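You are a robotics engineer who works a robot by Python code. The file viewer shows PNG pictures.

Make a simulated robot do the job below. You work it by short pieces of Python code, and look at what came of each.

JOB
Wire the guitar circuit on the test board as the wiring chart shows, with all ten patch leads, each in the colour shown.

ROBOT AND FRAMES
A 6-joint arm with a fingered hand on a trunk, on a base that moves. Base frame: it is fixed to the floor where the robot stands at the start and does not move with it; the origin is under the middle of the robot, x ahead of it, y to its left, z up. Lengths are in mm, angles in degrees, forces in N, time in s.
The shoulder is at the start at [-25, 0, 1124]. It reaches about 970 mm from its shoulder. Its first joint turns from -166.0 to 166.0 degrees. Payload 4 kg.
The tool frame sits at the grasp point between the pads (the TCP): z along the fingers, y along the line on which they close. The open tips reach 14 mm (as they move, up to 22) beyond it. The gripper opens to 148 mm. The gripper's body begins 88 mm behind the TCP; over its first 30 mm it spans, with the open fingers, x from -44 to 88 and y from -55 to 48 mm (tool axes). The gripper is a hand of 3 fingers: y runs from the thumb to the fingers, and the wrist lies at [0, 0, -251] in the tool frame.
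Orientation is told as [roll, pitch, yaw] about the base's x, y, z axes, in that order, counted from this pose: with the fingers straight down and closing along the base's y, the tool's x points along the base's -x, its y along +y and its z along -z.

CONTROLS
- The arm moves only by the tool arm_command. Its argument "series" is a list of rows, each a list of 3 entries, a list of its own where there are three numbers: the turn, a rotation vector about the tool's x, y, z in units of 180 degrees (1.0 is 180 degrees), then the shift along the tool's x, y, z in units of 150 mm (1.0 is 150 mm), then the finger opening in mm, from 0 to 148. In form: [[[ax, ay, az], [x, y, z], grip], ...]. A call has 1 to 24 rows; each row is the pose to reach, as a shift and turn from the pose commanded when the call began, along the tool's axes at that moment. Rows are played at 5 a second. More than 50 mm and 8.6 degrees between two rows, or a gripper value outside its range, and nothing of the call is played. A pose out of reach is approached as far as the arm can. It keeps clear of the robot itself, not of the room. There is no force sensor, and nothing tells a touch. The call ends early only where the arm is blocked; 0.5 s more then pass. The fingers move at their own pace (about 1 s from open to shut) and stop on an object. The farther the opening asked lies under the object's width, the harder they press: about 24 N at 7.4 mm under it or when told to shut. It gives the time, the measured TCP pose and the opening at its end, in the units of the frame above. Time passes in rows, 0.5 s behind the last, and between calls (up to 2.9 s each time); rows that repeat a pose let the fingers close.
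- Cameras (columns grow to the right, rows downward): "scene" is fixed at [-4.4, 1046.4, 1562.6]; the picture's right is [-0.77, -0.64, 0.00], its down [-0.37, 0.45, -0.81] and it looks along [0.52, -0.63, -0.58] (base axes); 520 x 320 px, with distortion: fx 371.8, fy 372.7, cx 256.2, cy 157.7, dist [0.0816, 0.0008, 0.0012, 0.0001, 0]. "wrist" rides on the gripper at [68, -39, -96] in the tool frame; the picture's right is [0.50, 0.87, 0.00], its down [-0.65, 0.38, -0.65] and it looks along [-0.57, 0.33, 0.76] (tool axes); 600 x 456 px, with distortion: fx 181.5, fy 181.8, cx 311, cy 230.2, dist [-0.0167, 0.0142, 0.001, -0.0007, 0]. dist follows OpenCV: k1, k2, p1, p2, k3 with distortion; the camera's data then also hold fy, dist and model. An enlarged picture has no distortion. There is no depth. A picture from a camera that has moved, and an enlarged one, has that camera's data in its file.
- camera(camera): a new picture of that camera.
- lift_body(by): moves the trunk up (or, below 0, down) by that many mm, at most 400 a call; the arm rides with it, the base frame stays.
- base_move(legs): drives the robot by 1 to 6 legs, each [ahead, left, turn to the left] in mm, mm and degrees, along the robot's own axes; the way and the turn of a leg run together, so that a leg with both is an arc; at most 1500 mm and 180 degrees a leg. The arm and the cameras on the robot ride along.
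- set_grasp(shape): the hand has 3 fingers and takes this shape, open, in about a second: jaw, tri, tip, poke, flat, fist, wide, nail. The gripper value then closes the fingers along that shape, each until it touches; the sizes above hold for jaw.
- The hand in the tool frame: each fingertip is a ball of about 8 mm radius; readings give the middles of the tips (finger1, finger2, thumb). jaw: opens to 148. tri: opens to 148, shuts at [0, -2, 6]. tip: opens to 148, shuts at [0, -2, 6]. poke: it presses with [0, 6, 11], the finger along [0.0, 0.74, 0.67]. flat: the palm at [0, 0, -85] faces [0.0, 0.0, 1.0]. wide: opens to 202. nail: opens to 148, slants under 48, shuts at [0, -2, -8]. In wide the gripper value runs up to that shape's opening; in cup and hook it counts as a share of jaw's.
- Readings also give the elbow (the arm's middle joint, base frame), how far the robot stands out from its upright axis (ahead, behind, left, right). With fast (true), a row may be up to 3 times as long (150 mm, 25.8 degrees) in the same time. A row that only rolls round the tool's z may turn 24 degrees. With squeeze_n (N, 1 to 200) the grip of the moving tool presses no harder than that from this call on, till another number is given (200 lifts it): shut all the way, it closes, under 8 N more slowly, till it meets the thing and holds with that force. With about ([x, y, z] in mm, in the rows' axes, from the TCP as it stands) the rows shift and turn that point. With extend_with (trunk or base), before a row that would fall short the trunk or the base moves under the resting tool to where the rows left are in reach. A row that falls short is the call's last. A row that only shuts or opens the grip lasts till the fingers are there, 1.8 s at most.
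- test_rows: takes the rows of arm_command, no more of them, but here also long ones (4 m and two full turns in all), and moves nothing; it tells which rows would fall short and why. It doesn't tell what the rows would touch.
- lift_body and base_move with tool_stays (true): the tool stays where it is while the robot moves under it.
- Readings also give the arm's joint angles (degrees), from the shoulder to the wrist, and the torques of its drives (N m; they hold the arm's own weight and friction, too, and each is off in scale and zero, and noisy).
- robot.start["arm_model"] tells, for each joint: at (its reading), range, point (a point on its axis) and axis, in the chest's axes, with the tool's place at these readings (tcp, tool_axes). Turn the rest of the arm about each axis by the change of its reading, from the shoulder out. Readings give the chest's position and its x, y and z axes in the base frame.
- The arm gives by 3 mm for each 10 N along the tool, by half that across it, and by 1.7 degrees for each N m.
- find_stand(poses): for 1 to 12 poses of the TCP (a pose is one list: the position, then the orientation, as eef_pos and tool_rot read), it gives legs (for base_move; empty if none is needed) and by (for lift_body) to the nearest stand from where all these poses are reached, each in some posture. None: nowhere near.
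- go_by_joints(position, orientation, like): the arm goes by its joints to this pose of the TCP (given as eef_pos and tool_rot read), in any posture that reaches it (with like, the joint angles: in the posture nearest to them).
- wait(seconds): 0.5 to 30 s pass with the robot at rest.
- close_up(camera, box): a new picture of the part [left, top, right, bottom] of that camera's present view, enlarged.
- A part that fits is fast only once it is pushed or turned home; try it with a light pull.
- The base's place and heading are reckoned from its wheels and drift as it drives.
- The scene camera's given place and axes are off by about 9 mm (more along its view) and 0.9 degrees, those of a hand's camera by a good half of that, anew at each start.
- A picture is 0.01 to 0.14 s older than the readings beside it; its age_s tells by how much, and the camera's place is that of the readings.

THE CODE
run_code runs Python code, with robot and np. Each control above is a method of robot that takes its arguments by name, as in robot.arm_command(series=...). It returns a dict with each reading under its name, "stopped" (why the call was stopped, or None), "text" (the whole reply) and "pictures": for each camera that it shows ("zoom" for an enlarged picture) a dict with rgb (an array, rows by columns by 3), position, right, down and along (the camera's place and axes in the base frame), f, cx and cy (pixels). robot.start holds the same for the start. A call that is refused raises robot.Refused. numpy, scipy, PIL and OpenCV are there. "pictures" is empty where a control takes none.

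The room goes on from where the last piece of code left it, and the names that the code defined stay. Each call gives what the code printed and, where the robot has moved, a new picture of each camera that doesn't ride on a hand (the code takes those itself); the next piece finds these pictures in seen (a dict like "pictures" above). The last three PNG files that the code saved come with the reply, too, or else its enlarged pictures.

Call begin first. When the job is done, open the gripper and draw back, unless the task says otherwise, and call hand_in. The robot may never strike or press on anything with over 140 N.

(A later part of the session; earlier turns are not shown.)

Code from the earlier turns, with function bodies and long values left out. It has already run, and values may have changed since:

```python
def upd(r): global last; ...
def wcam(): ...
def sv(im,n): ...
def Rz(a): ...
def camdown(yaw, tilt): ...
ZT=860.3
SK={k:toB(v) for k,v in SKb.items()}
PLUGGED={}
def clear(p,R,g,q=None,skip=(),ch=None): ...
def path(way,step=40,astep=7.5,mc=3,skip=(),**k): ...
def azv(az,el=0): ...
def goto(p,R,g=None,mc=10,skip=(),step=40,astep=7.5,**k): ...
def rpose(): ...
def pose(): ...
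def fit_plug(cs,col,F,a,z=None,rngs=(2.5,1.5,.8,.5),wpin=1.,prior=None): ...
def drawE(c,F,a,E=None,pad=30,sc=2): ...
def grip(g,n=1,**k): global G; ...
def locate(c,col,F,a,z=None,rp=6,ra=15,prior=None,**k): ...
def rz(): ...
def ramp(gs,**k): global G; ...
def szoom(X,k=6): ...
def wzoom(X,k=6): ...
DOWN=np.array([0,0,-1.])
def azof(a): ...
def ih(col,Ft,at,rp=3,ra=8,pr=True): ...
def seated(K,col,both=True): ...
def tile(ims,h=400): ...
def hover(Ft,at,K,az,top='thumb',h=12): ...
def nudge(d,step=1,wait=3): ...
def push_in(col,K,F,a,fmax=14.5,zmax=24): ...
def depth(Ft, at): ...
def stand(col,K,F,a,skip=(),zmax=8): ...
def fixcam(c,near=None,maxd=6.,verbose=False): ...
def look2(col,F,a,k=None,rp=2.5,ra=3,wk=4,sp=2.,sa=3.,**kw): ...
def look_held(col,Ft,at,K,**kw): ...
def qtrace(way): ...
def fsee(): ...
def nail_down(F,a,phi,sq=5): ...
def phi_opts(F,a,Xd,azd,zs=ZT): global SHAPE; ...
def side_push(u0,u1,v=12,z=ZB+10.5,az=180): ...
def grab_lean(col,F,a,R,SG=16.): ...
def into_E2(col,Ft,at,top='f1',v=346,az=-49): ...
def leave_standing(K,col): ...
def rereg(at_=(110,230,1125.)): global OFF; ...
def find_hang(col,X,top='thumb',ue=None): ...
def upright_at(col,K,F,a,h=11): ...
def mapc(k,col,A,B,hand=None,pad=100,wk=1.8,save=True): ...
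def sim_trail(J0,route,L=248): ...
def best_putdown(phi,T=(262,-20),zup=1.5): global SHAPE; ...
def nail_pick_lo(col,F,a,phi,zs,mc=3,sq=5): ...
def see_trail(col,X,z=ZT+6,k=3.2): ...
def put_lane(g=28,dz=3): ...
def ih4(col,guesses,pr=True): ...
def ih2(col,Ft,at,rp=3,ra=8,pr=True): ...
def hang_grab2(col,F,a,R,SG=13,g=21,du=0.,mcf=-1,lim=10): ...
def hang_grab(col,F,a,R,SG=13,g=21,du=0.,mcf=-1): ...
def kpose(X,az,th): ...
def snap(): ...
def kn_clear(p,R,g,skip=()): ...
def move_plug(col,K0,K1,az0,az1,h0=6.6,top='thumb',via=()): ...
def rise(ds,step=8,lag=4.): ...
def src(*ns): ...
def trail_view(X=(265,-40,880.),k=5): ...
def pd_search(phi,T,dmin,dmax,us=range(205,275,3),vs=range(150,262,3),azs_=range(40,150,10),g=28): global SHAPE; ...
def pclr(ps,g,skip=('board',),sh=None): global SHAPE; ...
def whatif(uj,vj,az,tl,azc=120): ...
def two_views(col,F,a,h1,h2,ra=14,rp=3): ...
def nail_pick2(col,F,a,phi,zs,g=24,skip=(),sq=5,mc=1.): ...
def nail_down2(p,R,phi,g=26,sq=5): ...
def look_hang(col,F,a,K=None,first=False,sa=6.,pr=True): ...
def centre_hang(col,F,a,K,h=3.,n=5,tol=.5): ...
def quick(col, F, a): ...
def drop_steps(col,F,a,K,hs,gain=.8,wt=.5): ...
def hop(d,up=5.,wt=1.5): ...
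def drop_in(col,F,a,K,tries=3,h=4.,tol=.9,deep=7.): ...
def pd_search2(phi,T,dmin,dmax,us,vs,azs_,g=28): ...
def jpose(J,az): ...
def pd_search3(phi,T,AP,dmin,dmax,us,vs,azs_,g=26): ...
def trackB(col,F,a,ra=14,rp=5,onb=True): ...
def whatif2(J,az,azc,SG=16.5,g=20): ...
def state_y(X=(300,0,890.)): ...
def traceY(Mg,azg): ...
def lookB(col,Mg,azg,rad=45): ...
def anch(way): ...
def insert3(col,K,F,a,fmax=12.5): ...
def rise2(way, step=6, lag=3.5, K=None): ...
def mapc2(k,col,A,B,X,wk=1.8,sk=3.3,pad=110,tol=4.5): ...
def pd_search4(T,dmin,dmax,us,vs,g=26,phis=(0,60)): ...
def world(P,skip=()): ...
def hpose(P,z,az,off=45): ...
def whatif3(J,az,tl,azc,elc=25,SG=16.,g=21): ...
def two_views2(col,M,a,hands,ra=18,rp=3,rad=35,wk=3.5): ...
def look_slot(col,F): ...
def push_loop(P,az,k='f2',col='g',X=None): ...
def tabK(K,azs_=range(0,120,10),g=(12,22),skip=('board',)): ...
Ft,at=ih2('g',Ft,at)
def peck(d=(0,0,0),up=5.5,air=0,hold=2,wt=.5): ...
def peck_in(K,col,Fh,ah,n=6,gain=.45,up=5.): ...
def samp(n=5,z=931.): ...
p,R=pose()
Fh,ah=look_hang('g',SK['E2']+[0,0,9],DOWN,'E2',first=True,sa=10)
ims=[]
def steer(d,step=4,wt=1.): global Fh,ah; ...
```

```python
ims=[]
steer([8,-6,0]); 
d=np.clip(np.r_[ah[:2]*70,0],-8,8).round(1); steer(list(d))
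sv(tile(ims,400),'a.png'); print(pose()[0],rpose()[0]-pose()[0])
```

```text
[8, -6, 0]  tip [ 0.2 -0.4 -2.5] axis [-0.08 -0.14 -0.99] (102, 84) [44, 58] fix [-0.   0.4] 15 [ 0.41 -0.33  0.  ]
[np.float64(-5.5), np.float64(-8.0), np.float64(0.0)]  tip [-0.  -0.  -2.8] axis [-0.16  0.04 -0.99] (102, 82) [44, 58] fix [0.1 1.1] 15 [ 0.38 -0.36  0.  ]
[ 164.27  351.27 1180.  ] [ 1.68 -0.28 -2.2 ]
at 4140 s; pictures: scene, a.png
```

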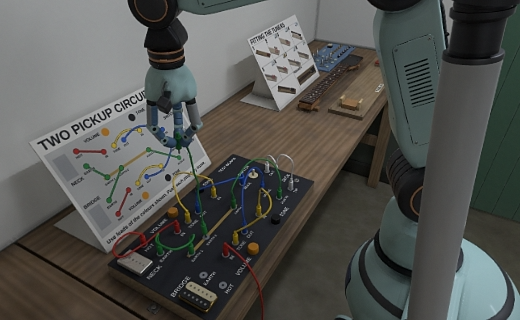

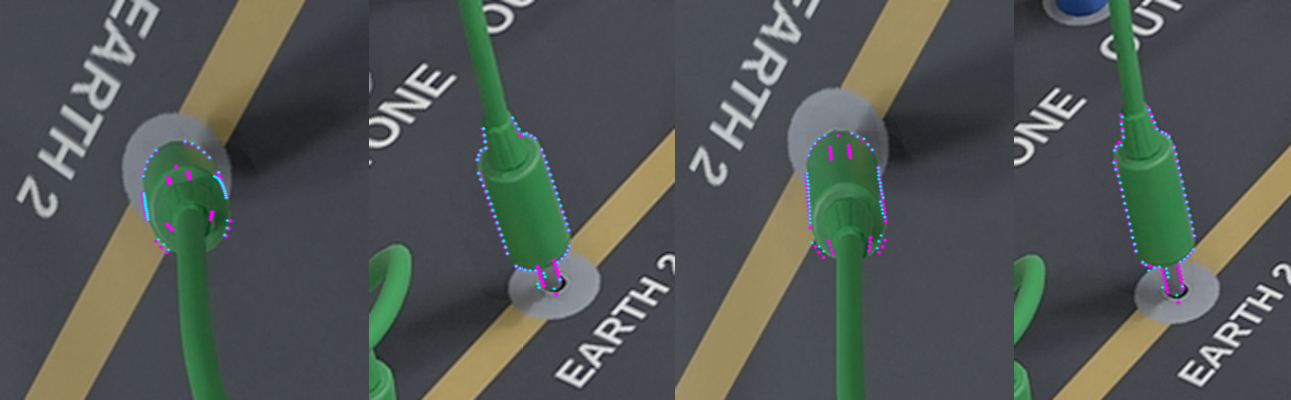

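```python
ims=[]
R=pose()[1]; C0=np.array([159,355,1180.])
def rock(ax,amp=12,n=3,z=0,step=6):
    global Fh,ah
    ax=np.array(ax,float); way=[]
    for i in range(n): way+=[(C0+[0,0,z]-ax*amp,R),(C0+[0,0,z]+ax*amp,R)]
    path(way+[(C0+[0,0,z],R)],step=step,w=0,hold=1,verbose=False); upd(robot.wait(seconds=1))
    Fh,ah=look_hang('g',SK['E2']+[0,0,9],DOWN,'E2',first=True,sa=10); ims.extend(look_hang.ims)
rock([1,-.25,0],n=2); rock([.25,1,0],n=2)
sv(tile(ims,400),'a.png'); print(pose()[0],rpose()[0]-pose()[0])
```

```text
blob [135. 328. 925.] [1.0, 1.0]
  tip [ 0.2 -0.3 -2.1] axis [ 0.17  0.01 -0.99] (106, 92) [51, 55] fix [-0.3 -0.2] 14 [ 0.42 -0.34  0.  ]
  blob [134. 329. 926.] [1.2, 1.2]
  tip [ 0.2 -0.3 -2. ] axis [ 0.21 -0.01 -0.98] (103, 90) [49, 54] fix [-0.5  1.8] 14 [ 0.42 -0.35  0.  ]
[ 159.  355. 1180.] [ 1.25 -0.59 -1.4 ]
at 4151 s; pictures: scene, a.png
```

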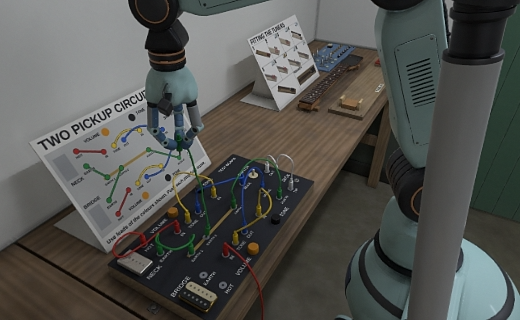

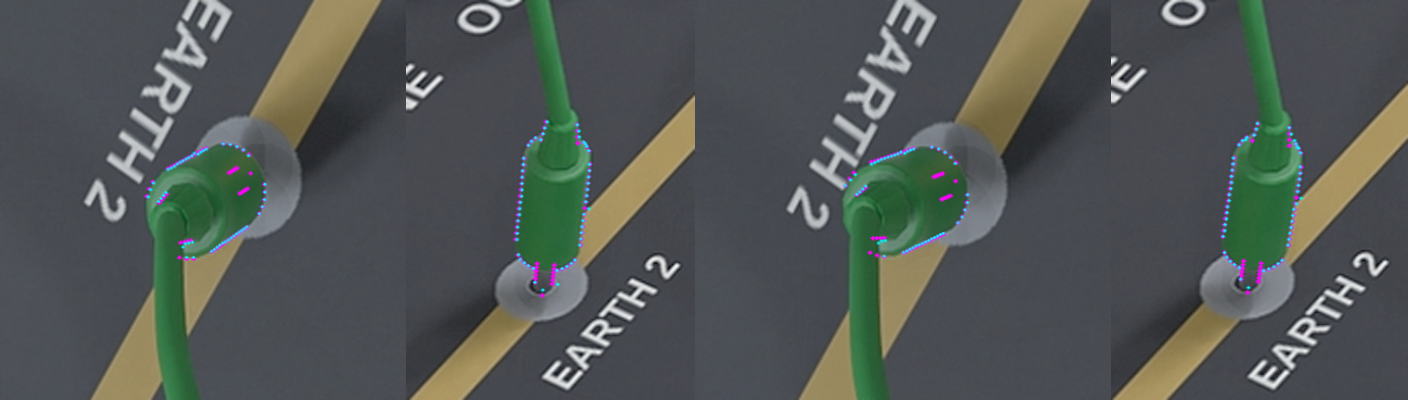

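```python
ims=[]
p=pose()[0]
steer(list((np.array([158,345,1183.])-p).round(1)))
for i in range(3):
    d=np.clip(np.r_[ah[:2]*60,0],-6,6).round(1); steer([float(x) for x in d])
sv(tile(ims[1::2]+ims[-2:-1],400),'a.png'); print(pose()[0],rpose()[0]-pose()[0])
```

```text
[np.float64(-1.0), np.float64(-10.0), np.float64(3.0)]  tip [-0.1 -0.1 -2.2] axis [-0.11  0.19 -0.98] (113, 78) [52, 61] fix [ 1.3 -0.2] 16 [ 0.42 -0.35  0.  ]
[-6.0, 6.0, 0.0]  tip [ 0.1 -0.2 -2.3] axis [-0.09  0.05 -0.99] (102, 73) [44, 58] fix [-0.4  0.5] 14 [ 0.42 -0.35  0.  ]
[-5.3, 3.2, 0.0]  tip [ 0.1 -0.1 -2.4] axis [-0.14  0.15 -0.98] (112, 84) [52, 60] fix [-0.4  0.8] 14 [ 0.4  -0.33  0.  ]
[-6.0, 6.0, 0.0]  tip [ 0.2 -0.4 -2.4] axis [ 0.09 -0.14 -0.99] (99, 85) [44, 55] fix [-0.1  0.7] 14 [ 0.42 -0.34  0.  ]
[ 140.7  360.2 1183. ] [ 0.32 -1.38 -2.9 ]
at 4159 s; pictures: scene, a.png
```

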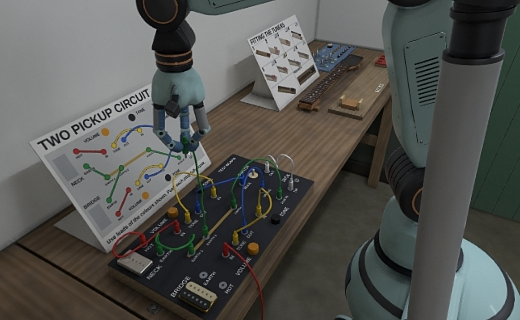

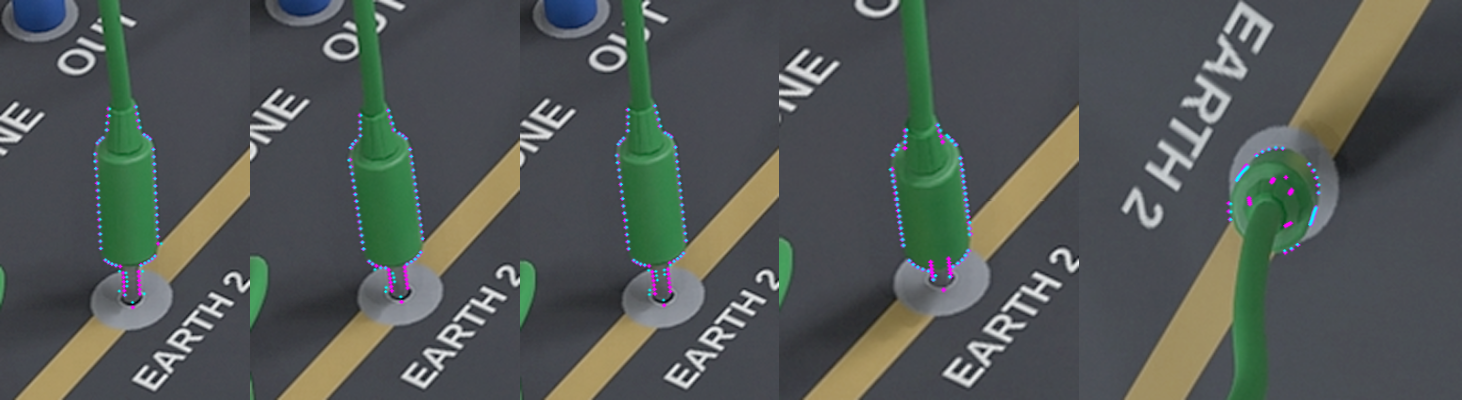

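```python
ims=[]
p=pose()[0]
steer([float(x) for x in (np.array([146,353,1186.])-p).round(1)],wt=3)
steer([0,0,-9.],step=9)
p=pose()[0]
steer([float(x) for x in (np.array([150,346,1185.5])-p).round(1)],wt=3)
steer([0,0,-9.],step=9)
sv(tile(ims[1::2]+ims[-2:-1],400),'a.png'); print(pose()[0],rpose()[0]-pose()[0])
```

```text
[5.3, -7.2, 3.0]  tip [-6.9 10.1 -0.3] axis [-0.07  0.11 -0.99] (105, 81) [46, 59] fix [0. 1.] 14 [ 0.4  -0.34  0.  ]
[0, 0, -9.0]  tip [-6.2  8.6  0.1] axis [-0.21  0.49 -0.85] (122, 91) [57, 65] fix [-0.1  0.7] 14 [ 0.4  -0.32  0.  ]
[4.0, -7.0, 8.5]  tip [-4.1  5.4 -0.5] axis [-0.09  0.15 -0.98] (105, 81) [49, 56] fix [1.  0.3] 14 [ 0.42 -0.34  0.  ]
[0, 0, -9.0]  tip [-4.2  5.8 -0.5] axis [-0.19  0.73 -0.65] (105, 73) [44, 61] fix [-0.9  0.9] 14 [ 0.42 -0.35  0.  ]
[ 150.   346.  1176.5] [ 2.47 -2.03 -0.6 ]
at 4172 s; pictures: scene, a.png
```

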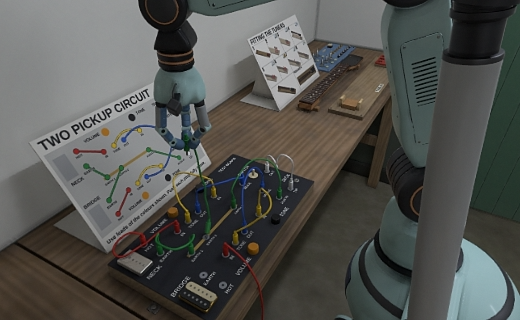

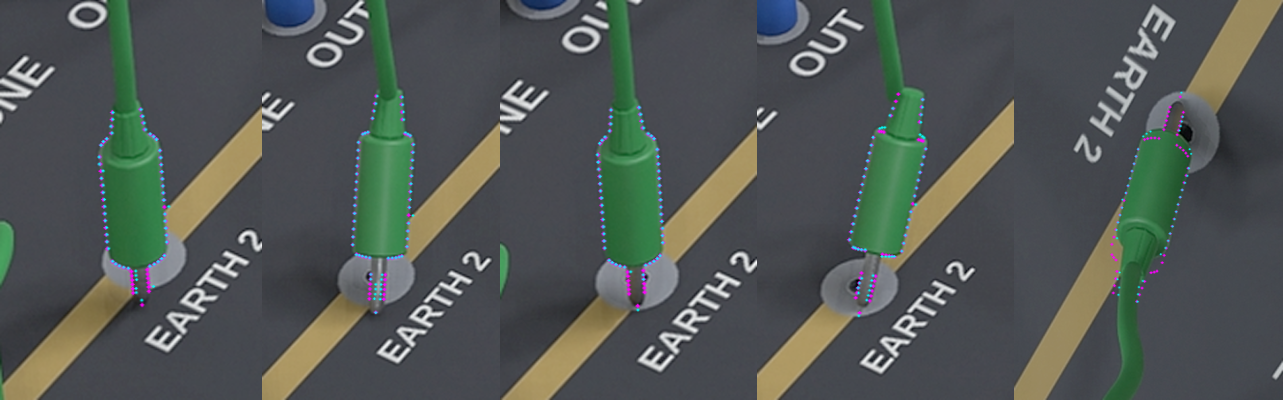

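```python
p,R=pose()
path([(np.array([146,349,1200.]),R),(np.array([135,345,1280.]),R)],step=10,w=0,verbose=False)
way=[(np.array([100,355,1285.]),R),(np.array([70,400,1285.]),R)]
way+=[(np.array([70,400,1285.])+np.array([0,127,-50])*t, Rz(-115*t)@R) for t in np.linspace(0,1,9)[1:]]
qtrace(way); path(way,step=8,astep=4,w=0)
R=pose()[1]; path([(np.array([70,527,1160.]),R)],step=5,w=0,hold=2); upd(robot.wait(seconds=30))
off=np.array([-18.94,9.59,-284.2]); tip=rpose()[0]+off; print(tip,azof(-R[:,1]))
Fh,ah=look_slot('g',tip+[0,0,13.5]); sv(look_slot.im,'a.png'); print(rz())
```

```text
n 39 min q5 86.0 maxstep [2. 1. 0. 2. 0. 0. 4.] err 0.0 end [-53.  12.   0.  77.  -6.  86. 161.]
at [  70.  527. 1235.] gap 13.3 q [-52.  12.   0.  77.  -6.  86. 161.] clr (238.9, 'cG1', 0)
at [  70.  527. 1160.] gap 13.3 q [-51.  13.   0.  88.  -6.  74. 161.] clr (169.2, 'cG1', 0)
[ 53.45 536.22 873.9 ] 70.00244440267475
  F [ 53.1 540.7 879.6] [ 0.01 -0.   -1.  ] (44, 41) [-1.69 -1.32  0.  ]
('r', array([12.3,  9.6, 12.5]), 'z', array([3.5, 3.6, 4.8]), 13.3, 4220.0)
at 4221 s; pictures: scene, a.png
```

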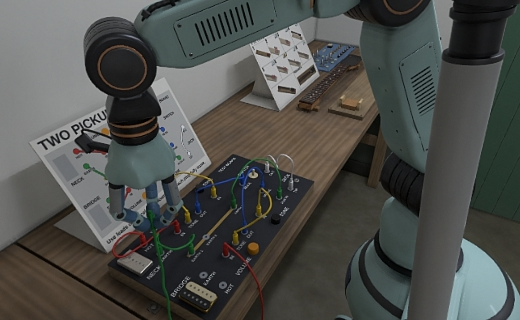

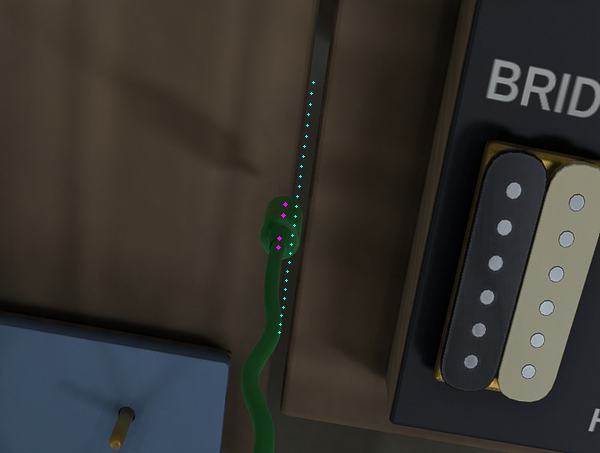

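```python
p,R=pose(); path([(p+[0,-3.8,-7],R)],step=5,w=0,hold=1,verbose=False); upd(robot.wait(seconds=30))
tip=rpose()[0]+off; print(tip)
Fh,ah=look_slot('g',np.array([53,537,tip[2]+13.5])); im=look_slot.im
upd(robot.wait(seconds=.5)); Fh,ah=look_slot('g',np.array([53,537,tip[2]+13.5]))
sv(tile([im[100:350,150:450],look_slot.im[100:350,150:450]],600),'a.png')
```

```text
[ 51.9  531.92 867.9 ]
  F [ 51.6 537.2 869.2] [ 0.02  0.   -1.  ] (44, 37) [-1.98 -0.79  0.  ]
  F [ 51.7 537.1 869.2] [ 0.03  0.   -1.  ] (44, 38) [-1.98 -0.8   0.  ]
at 4255 s; pictures: scene, a.png
```

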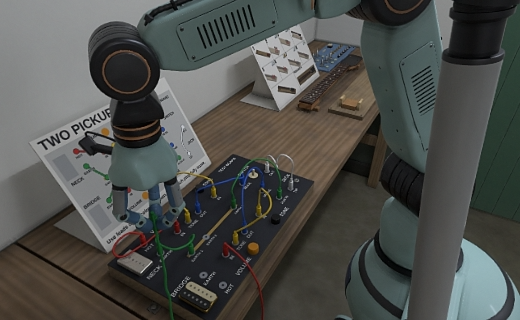

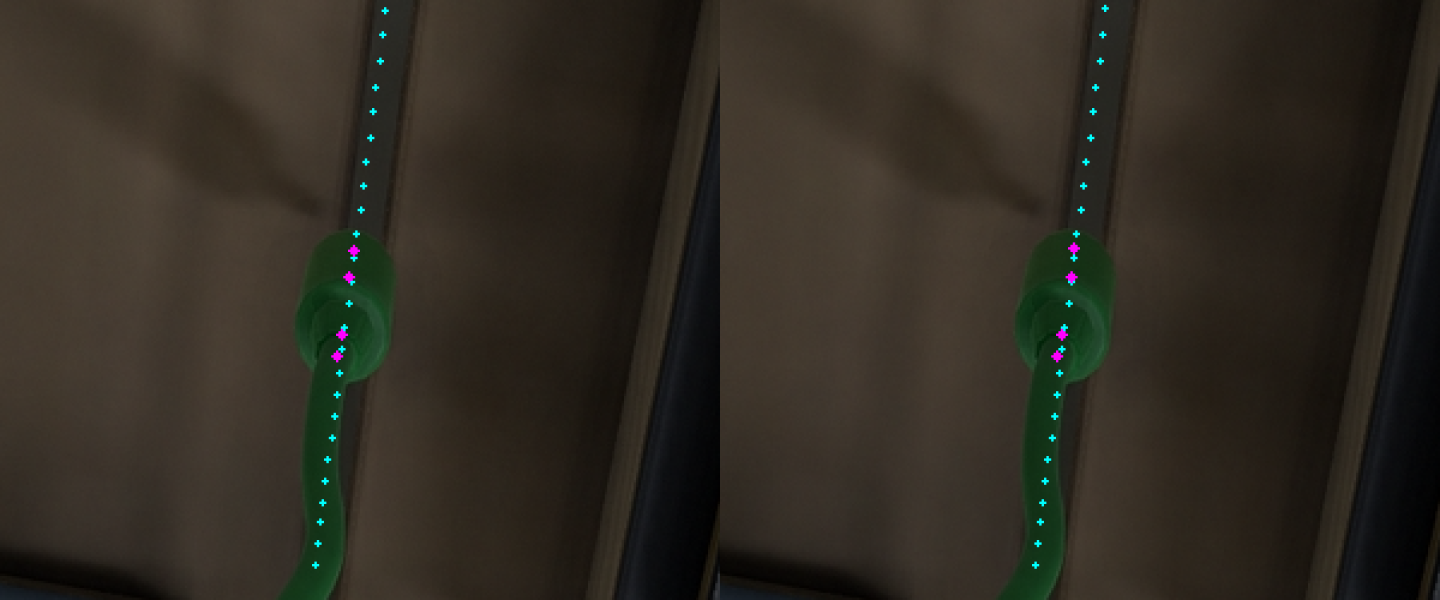

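```python
p,R=pose(); path([(p+[0,-1.2,-5],R),(p+[0,-1.2,-22],R)],step=5,w=0,hold=2,verbose=False); upd(robot.wait(seconds=1))
Fh,ah=look_slot('g',np.array([52,536.3,ZT])); print(pose()[0])
sv(tile([look_slot.im[100:350,150:450],wzoom(np.array([52,536,900.]),3)['rgb']],600),'a.png')
```

```text
F [ 53.5 536.6 854. ] [ 0.01  0.   -1.  ] (44, 36) [-2.9  -0.33  0.  ]
[  70.  522. 1131.]
at 4258 s; pictures: scene, a.png
```

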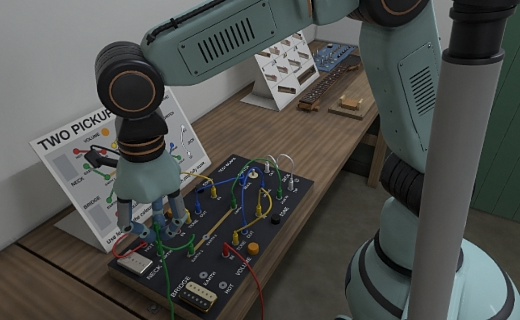

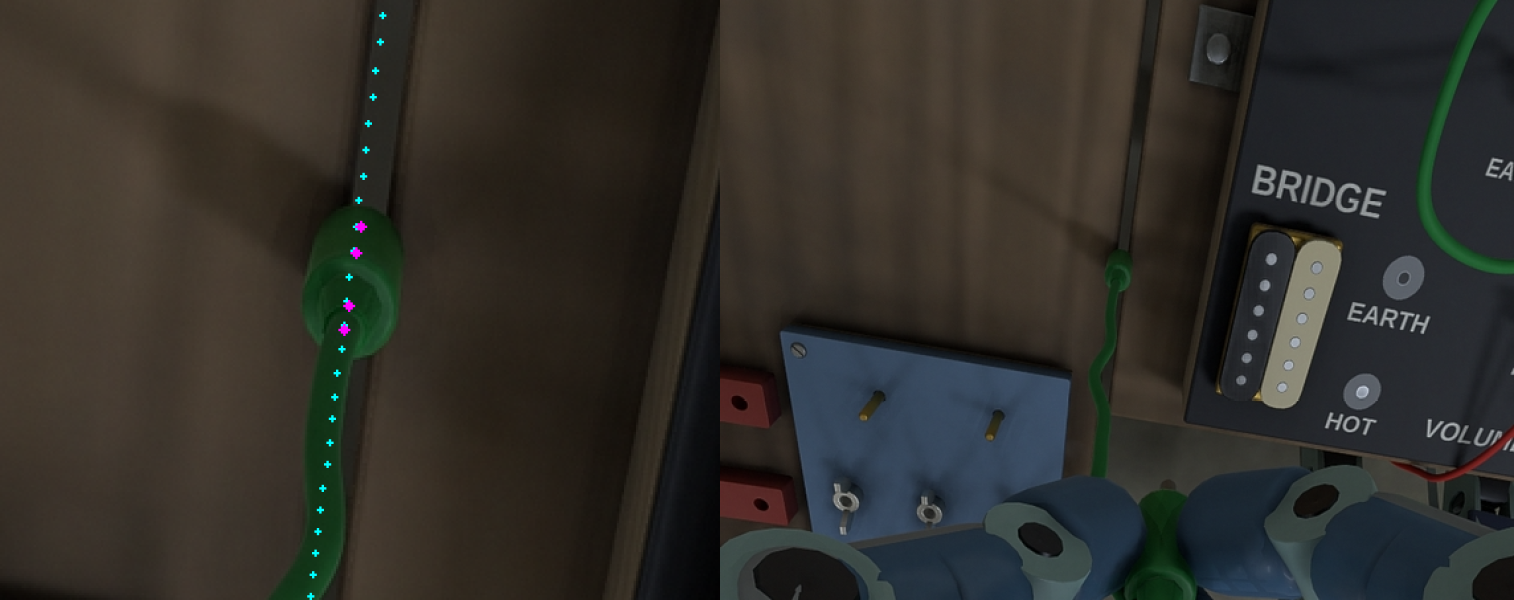

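```python
Jb=np.array([52,536.3,896.]); R=pose()[1]
def arcp(th,az,L): return Jb+L*(np.sin(np.radians(th))*azv(az)+np.cos(np.radians(th))*np.array([0,0,1.]))-[0,0,13]
way=[(arcp(th,-80,L),R) for th,L in ((10,245),(20,241),(30,239),(40,238),(50,237))]
for w in way: print(w[0].round())
path(way,step=6,w=0,mc=5); upd(robot.wait(seconds=1))
im1=wzoom(np.array([52,536,880.]),3)['rgb']
sv(tile([im1,wcam()['rgb'],szoom(np.array([70,440,960.]),2.2)['rgb']],450),'a.png')
```

```text
[  59.  494. 1124.]
[  66.  455. 1109.]
[  73.  419. 1090.]
[  79.  386. 1065.]
[  84.  358. 1035.]
at [  83.53  357.51 1035.34] gap 13.3 q [-31.   5.   0. 119.  -5.  49. 143.] clr (53.6, 'cG1', 20)
at 4266 s; pictures: scene, a.png
```

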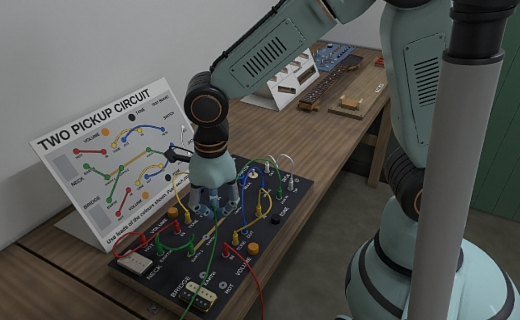

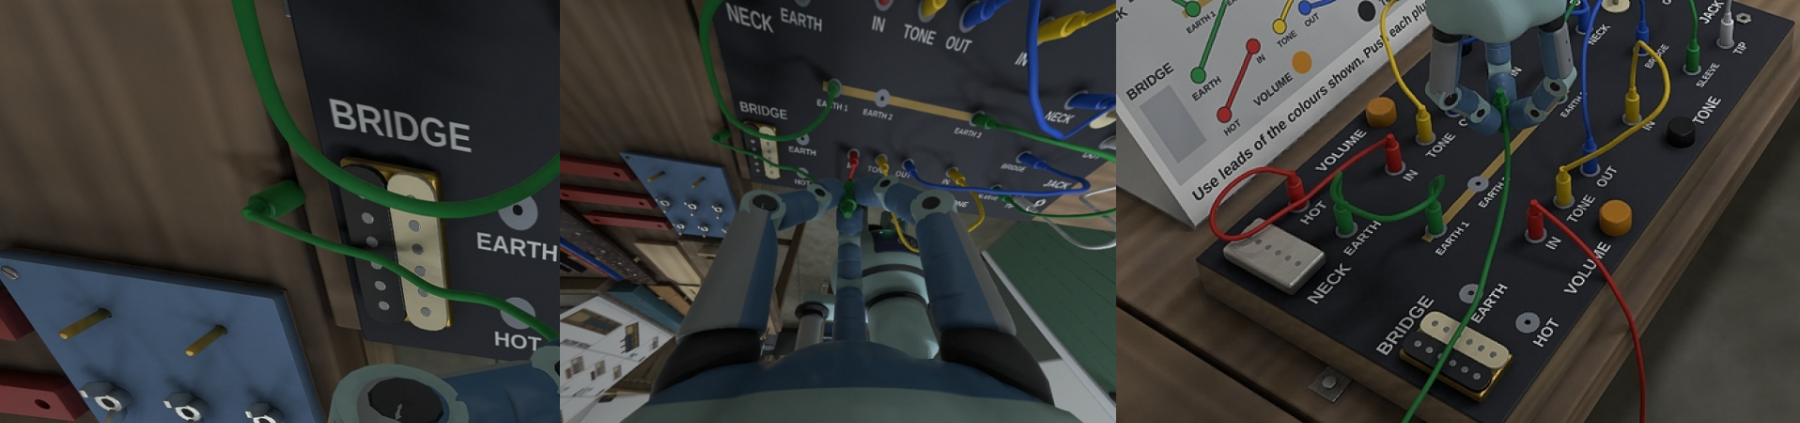

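```python
Ft,at=ih2('g',Ft,at); print(depth(Ft,at))
ph,Rh=hover(Ft,at,'E2',244,'thumb',h=12); print(ph,azof(-Rh[:,1]),np.linalg.norm(ph+[0,0,13]-Jb))
R=pose()[1]
way=[(arcp(60,-75,237),Rh),(arcp(67,-69,236),Rh),(ph,Rh)]
for w in way: print(w[0].round(),clear(w[0],w[1],13,None,('board',))[:2])
path(way,step=6,w=.6,mc=5,hold=2,skip=('board',)); upd(robot.wait(seconds=1))
Fp,ap=look_held('g',Ft,at,'E2')
sv(tile([drawE(look2.c,Fp,ap,look2.E[0],pad=100),drawE(look2.s,Fp,ap,look2.E[1],pad=60),wzoom(np.array([52,536,880.]),3)['rgb'],szoom(np.array([90,420,930.]),2.5)['rgb']],400),'a.png')
```

```text
[ 0.1  0.8 23.1] [-0.01  0.05  1.  ] ang 3.2 s [-19.5 -19.2 -19. ] d [12.1 10.  12.3] (22, 19) gap 13.3
[5.8, 5.4, 5.9]
[139.88 327.6  948.94] -115.98026413947252 235.85107173168444
[ 105.  338. 1002.] [(41.4, 'cG1', 1), (51.5, 'pBVI', 0)]
[130. 333. 975.] [(25.6, 'cG1', 4), (38.9, 'pE1', 0)]
[140. 328. 949.] [(15.9, 'cG1', 6), (27.1, 'pE1', 3)]
at [139.38 328.47 948.44] gap 13.2 q [-24.  20.   0. 114.  -7.  42. -36.] clr (17.6, 'cG1', 6)
  tip [-3.7 -3.6 13.3] axis [-0.04 -0.11 -0.99] (59, 19) [24, 35] fix [-0.6 -0.2]
at 4275 s; pictures: scene, a.png
```

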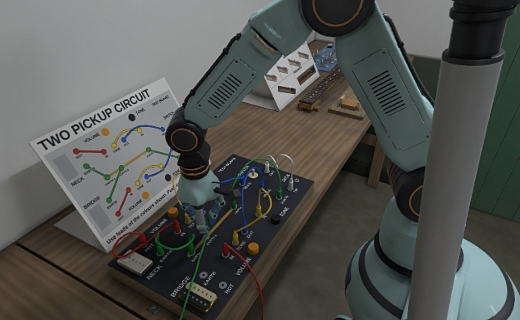

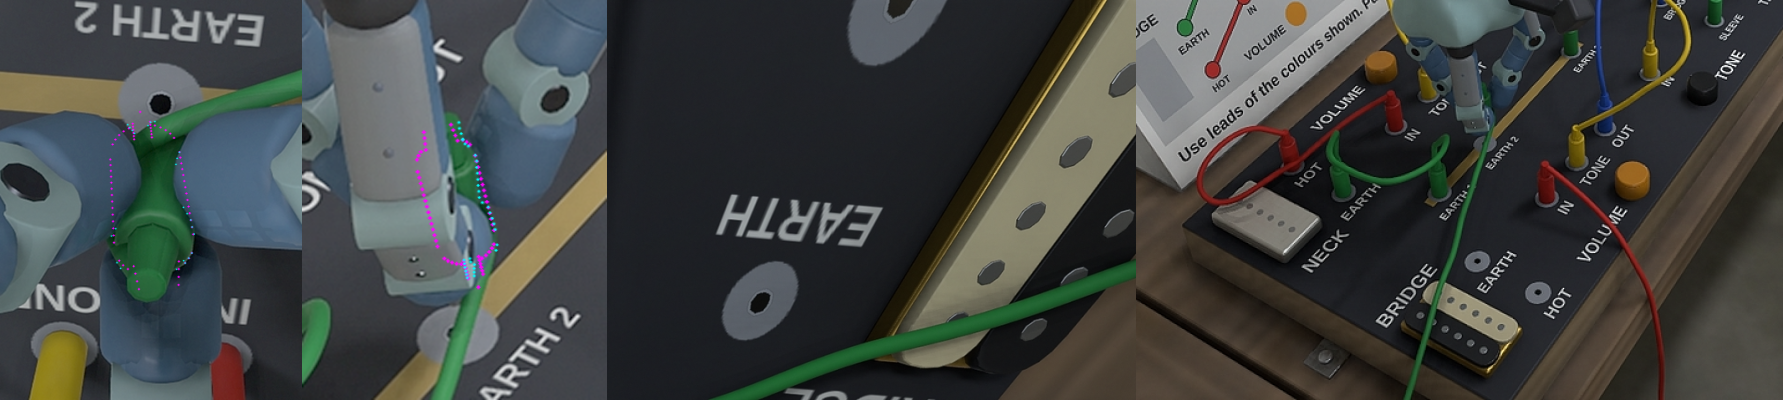

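```python
p,R=pose()
p1=np.array([118,338,985.])
way=[(p+[-8,6,15],R),(p1,Rz(-30)@R)]+[(p1,Rz(-t)@R) for t in range(60,181,30)]
qtrace(way); path(way,step=8,astep=6,w=.4,mc=3,skip=('board',))
print(azof(-pose()[1][:,1]))
Ft,at=ih2('g',Ft,at); print(depth(Ft,at))
sv(tile([ih.c['rgb'],wzoom(np.array([52,536,880.]),4)['rgb'],szoom(np.array([90,420,930.]),2.5)['rgb']],450),'a.png')
```

```text
n 50 min q5 39.0 maxstep [1. 1. 0. 0. 0. 1. 4.] err 0.1 end [-25.  11.   0. 120.  -3.  39. 142.]
at [118.53 337.32 984.63] gap 13.2 q [-25.  11.   0. 120.  -3.  39. 141.] clr (17.7, 'cG1', 6)
64.00731126637703
   [ 0.4  1.2 23.1] [0.01 0.08 1.  ] ang 4.8 s [-18.1 -19.1 -19.4] d [12.6 10.  12.1] (25, 22) gap 13.2
[5.9, 5.2, 6.2]
at 4283 s; pictures: scene, a.png
```

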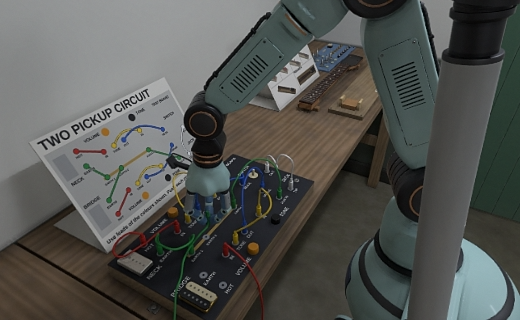

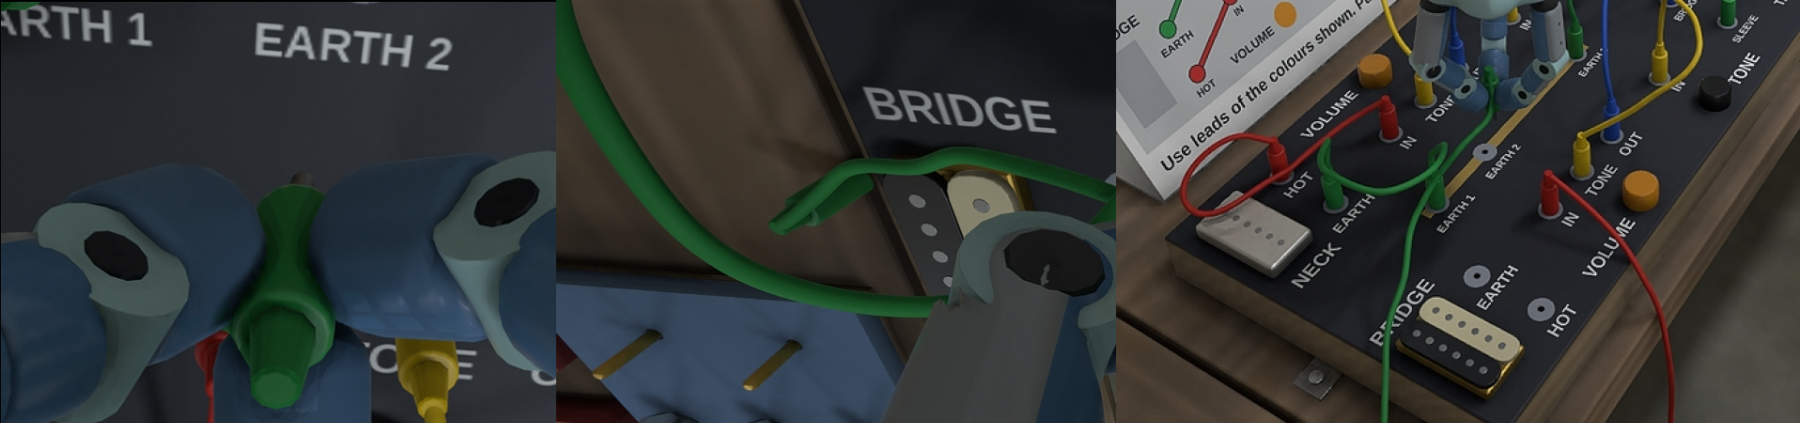

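```python
cw=fixcam(wzoom(np.array([80,450,900.]),1.8),SK['BE']); c=dict(wzoom(np.array([52,536,880.]),6)); c['position']=c['position']+cw.get('fix',np.zeros(3))
best=[]
for u0 in (50,60,70):
  for tu in (-.4,0,.4):
    a0=np.array([tu,0,-1.]);a0/=np.linalg.norm(a0)
    try:
        F_,a_=locate([c],'g',np.array([u0,536,ZT]),a0,rp=3,ra=6,prior=lambda F_,a_:[(F_[1]-536)/.7,(F_[2]-ZT)/1.5,a_[1]/.12]); best.append((fit_plug.info[1],F_,a_,fit_plug.E[0]))
    except Exception as e: print(e)
best.sort(key=lambda x:-x[0])
for b in best[:4]: print(b[0],b[1].round(1),b[2].round(2))
sv(tile([drawE(c,best[0][1],best[0][2],best[0][3],pad=120),szoom(pose()[0]+[0,10,-10],6)['rgb']],500),'a.png')
```

```text
40 [ 51.7 542.2 855.7] [ 0.08 -0.19 -0.98]
39 [ 51.9 542.1 855.8] [ 0.08 -0.19 -0.98]
39 [ 51.9 542.2 855.6] [ 0.09 -0.2  -0.98]
39 [ 51.9 542.1 855.8] [ 0.08 -0.19 -0.98]
at 4283 s; pictures: a.png
```

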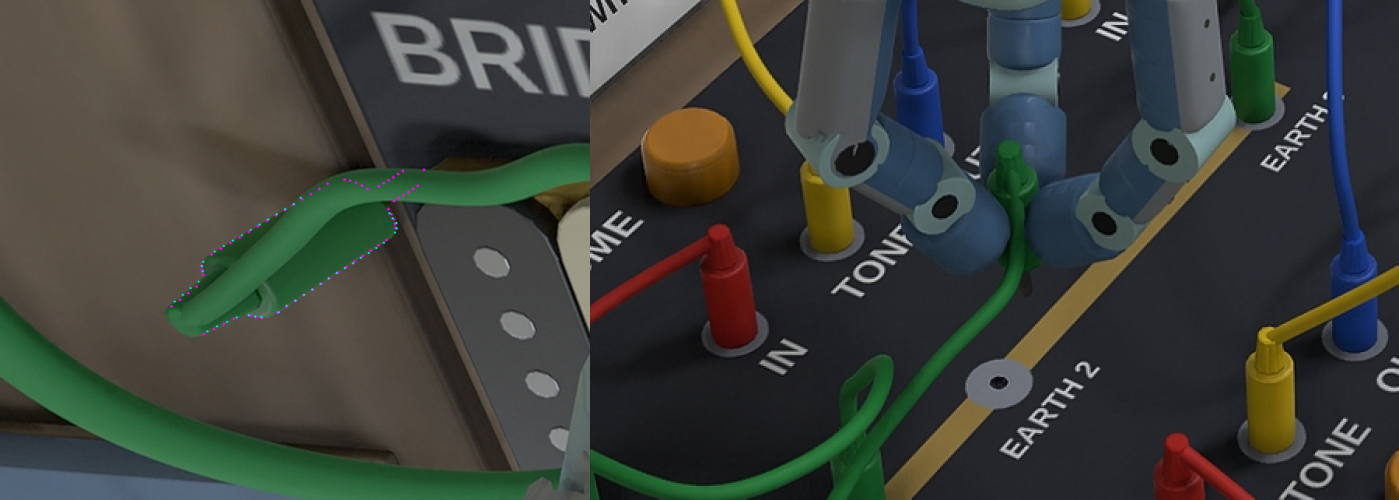

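```python
ph,Rh=hover(Ft,at,'E2',64,'thumb',h=12); print(ph,azof(-Rh[:,1]))
way=[(np.array([132,331,968.]),Rh),(ph,Rh)]
for w in way: print(w[0].round(),clear(w[0],w[1],13,None,('board',))[:2])
path(way,step=6,w=.6,mc=5,hold=2,skip=('board',)); upd(robot.wait(seconds=1))
Fp,ap=look_held('g',Ft,at,'E2')
sv(tile([drawE(look2.c,Fp,ap,look2.E[0],pad=100),drawE(look2.s,Fp,ap,look2.E[1],pad=60),wzoom(np.array([52,536,880.]),4)['rgb'],szoom(np.array([90,420,930.]),2.5)['rgb']],400),'a.png')
```

```text
[138.8  326.81 948.89] 63.982322652123145
[132. 331. 968.] [(27.8, 'cB1', 6), (30.5, 'cG1', 22)]
[139. 327. 949.] [(17.6, 'cB1', 6), (27.4, 'pE1', 22)]
at [139.77 326.59 948.3 ] gap 13.2 q [-21.  17.   0. 119.   2.  34. 134.] clr (19.8, 'cB1', 6)
  tip [ 2.1 -0.2 12.8] axis [-0.01 -0.   -1.  ] (61, 42) [28, 33] fix [-0.4  0.3]
at 4286 s; pictures: scene, a.png
```

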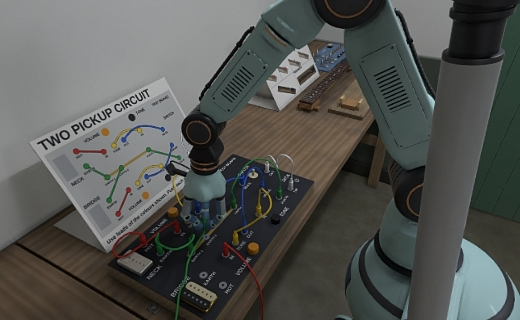

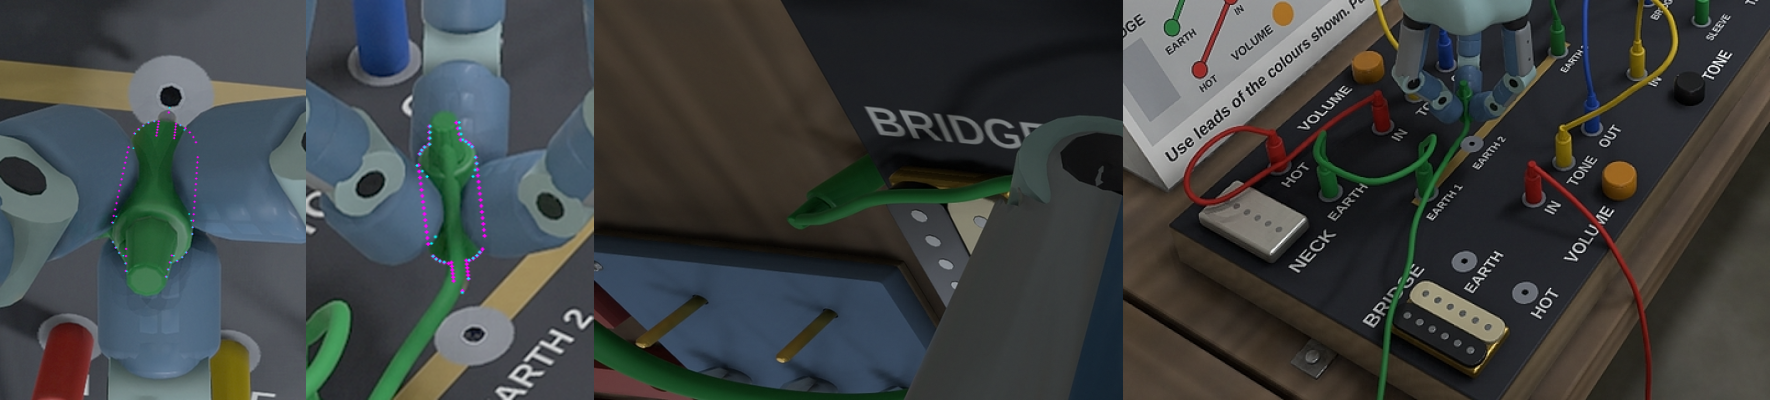

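```python
Fp,ap=stand('g','E2',Fp,ap,skip=('cables',),zmax=7)
print(Fp-SK['E2'],ap)
sv(tile([wzoom(np.array([52,536,880.]),4)['rgb'],szoom(SK['E2']+[0,10,10],6)['rgb']],400),'b.png')
```

```text
tip [-0.9 -0.8  4.8] axis [-0.   -0.01 -1.  ] (58, 37) [26, 32] fix [-0.1  0.3]
  tip [-0.2  0.1  2.3] axis [ 0.  0. -1.] (58, 36) [26, 32] fix [-0.8  0. ]
  push  0:0.1 3:-0.6 5:2.0 8:3.1
  tip [-0.1  0.1 -5.8] axis [-0.03  0.   -1.  ] (56, 42) [24, 32] fix [-0.4 -0.3]
[0.31 0.03 7.66] [-0.03  0.   -1.  ]
at 4292 s; pictures: scene, a.png, b.png
```

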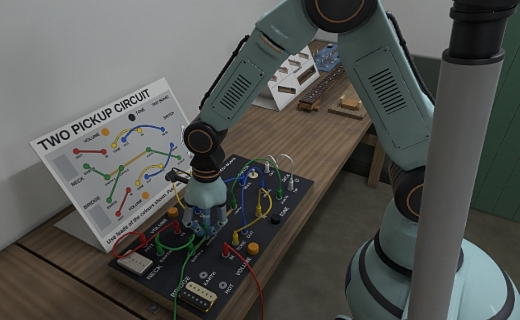

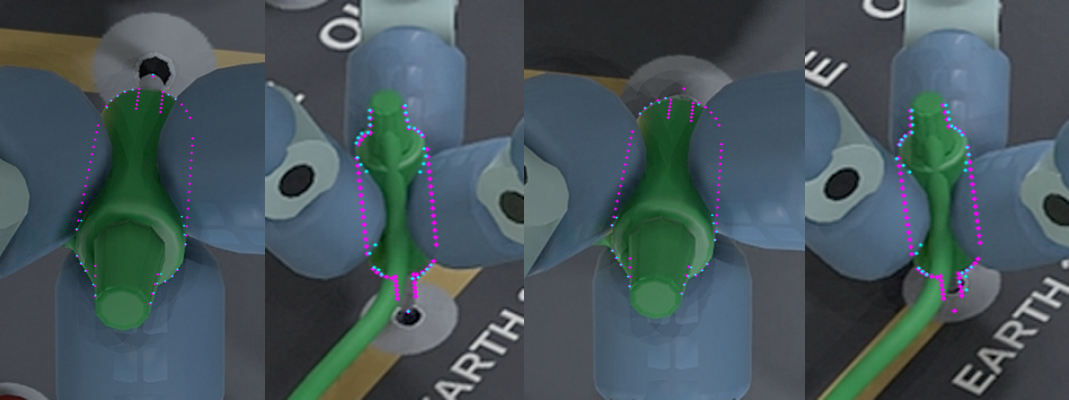

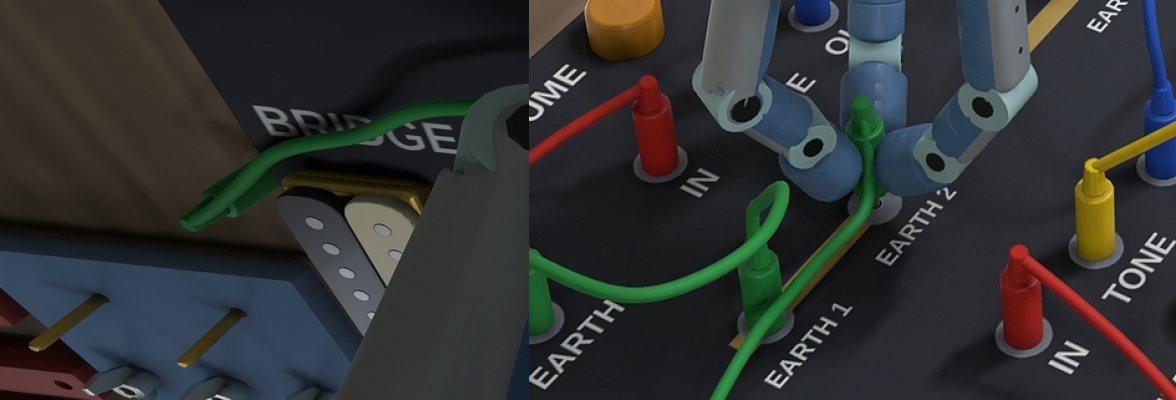

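```python
grip(4,3,squeeze_n=15); print('  ',*rz())
z,f=push_in('g','E2',Fp,ap,fmax=12.5,zmax=22); h=seated('E2','g',both=False)
sv(tile([seated.im,szoom(SK['E2']+[0,10,10],6)['rgb'],wzoom(np.array([52,536,880.]),4)['rgb']],400),'b.png')
```

```text
r [11.2  9.6 12.5] z [2.9 3.6 4.8] 12.8 4293.0
  push  8:2.2 11:4.5 13:7.7 15:6.2 16:5.3 18:11.1 19:13.8
  seated E2 [-0.03 -0.04  0.3 ] [ 0.01 -0.02 -1.  ] (28, 22)
at 4298 s; pictures: scene, b.png
```

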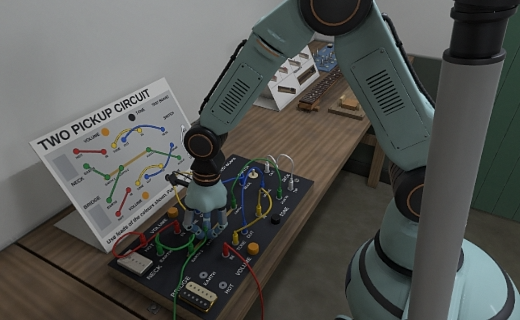

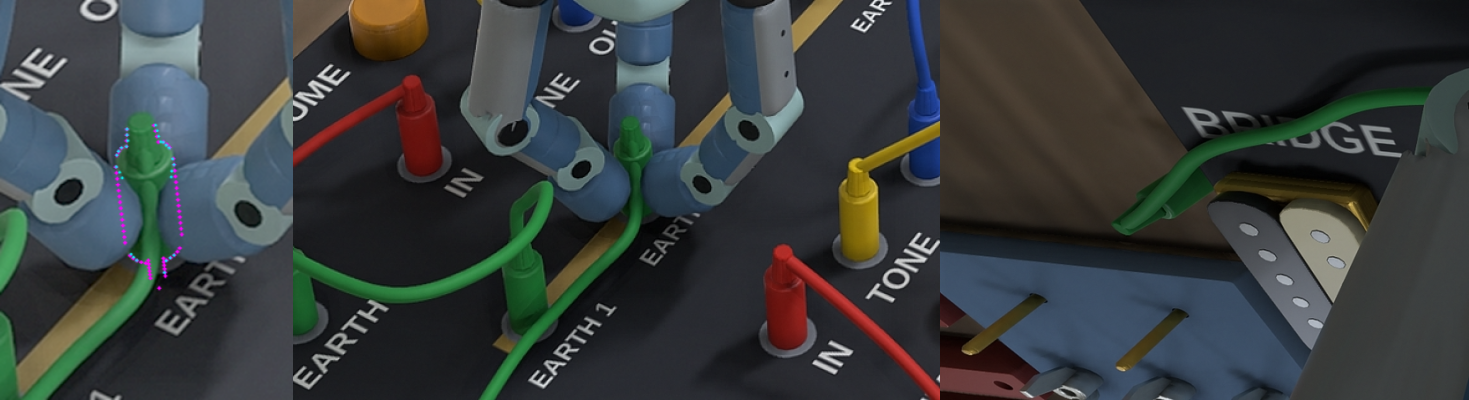

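```python
nudge([0,0,3],step=1.5,wait=0)
ramp(list(np.linspace(12,23,8)),squeeze_n=5); i0=szoom(SK['E2']+[0,10,15],6)['rgb']
rise2([([0,0,10],0),([0,0,22],0),([0,0,40],0),([0,0,70],0),([-5,0,110],0)],K='E2'); PLUGGED['E2']='g'
h=seated('E2','g')
sv(tile([i0,seated.im,szoom(np.array([90,420,930.]),2.5)['rgb']],400),'a.png')
```

```text
seated E2 [-0.09  0.01 -0.27] [-0.01  0.   -1.  ] (103, 86)
at 4307 s; pictures: scene, a.png
```

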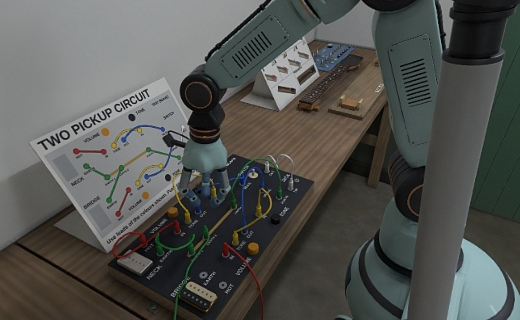

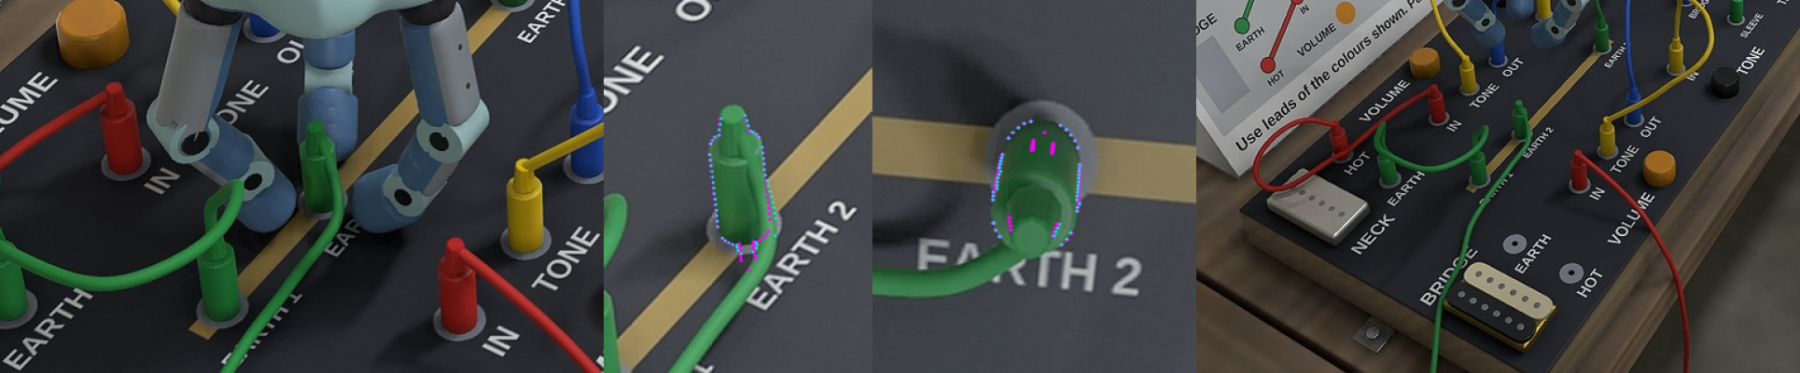

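```python
p,R=pose(); path([(p+[0,20,90],R)],step=30,verbose=False)
goto((90,450,1125.),camdown(0,8),135,hold=2)
print(wcam()['position']-pose()[0], camdown(0,8).round(2))
cs=[fixcam(szoom(np.array([90,430,920.]),2.8),SK['BE']),fixcam(wzoom(np.array([90,440,900.]),1.8),SK['BE'])]
sv(tile([c['rgb'] for c in cs],600),'b.png')
F,a=two_views2('g',(52,538,874.),DOWN,[(70,470,1060),(-10,560,1060)])
```

```text
at [  89.9   450.06 1125.04] gap 133.4 q [-40.  12.   0.  94.   0.  74. -22.] clr (109.6, 'cG1', 10)
[273.4  290.24 106.36] [[-0.86  0.5  -0.14]
 [ 0.5   0.87 -0.  ]
 [ 0.12 -0.07 -0.99]]
  fix [0.37 1.61 0.  ] 9
  fix [-0.72  0.1   0.  ] 8
  blob [ 56. 539. 875.] [0.0, 0.0]
  F [ 55.7 537.3 859.8] az -91 tilt 7 joint [ 56. 542. 895.] tip z -13.9 (94, 81)
at 4317 s; pictures: scene, b.png, a.png
```

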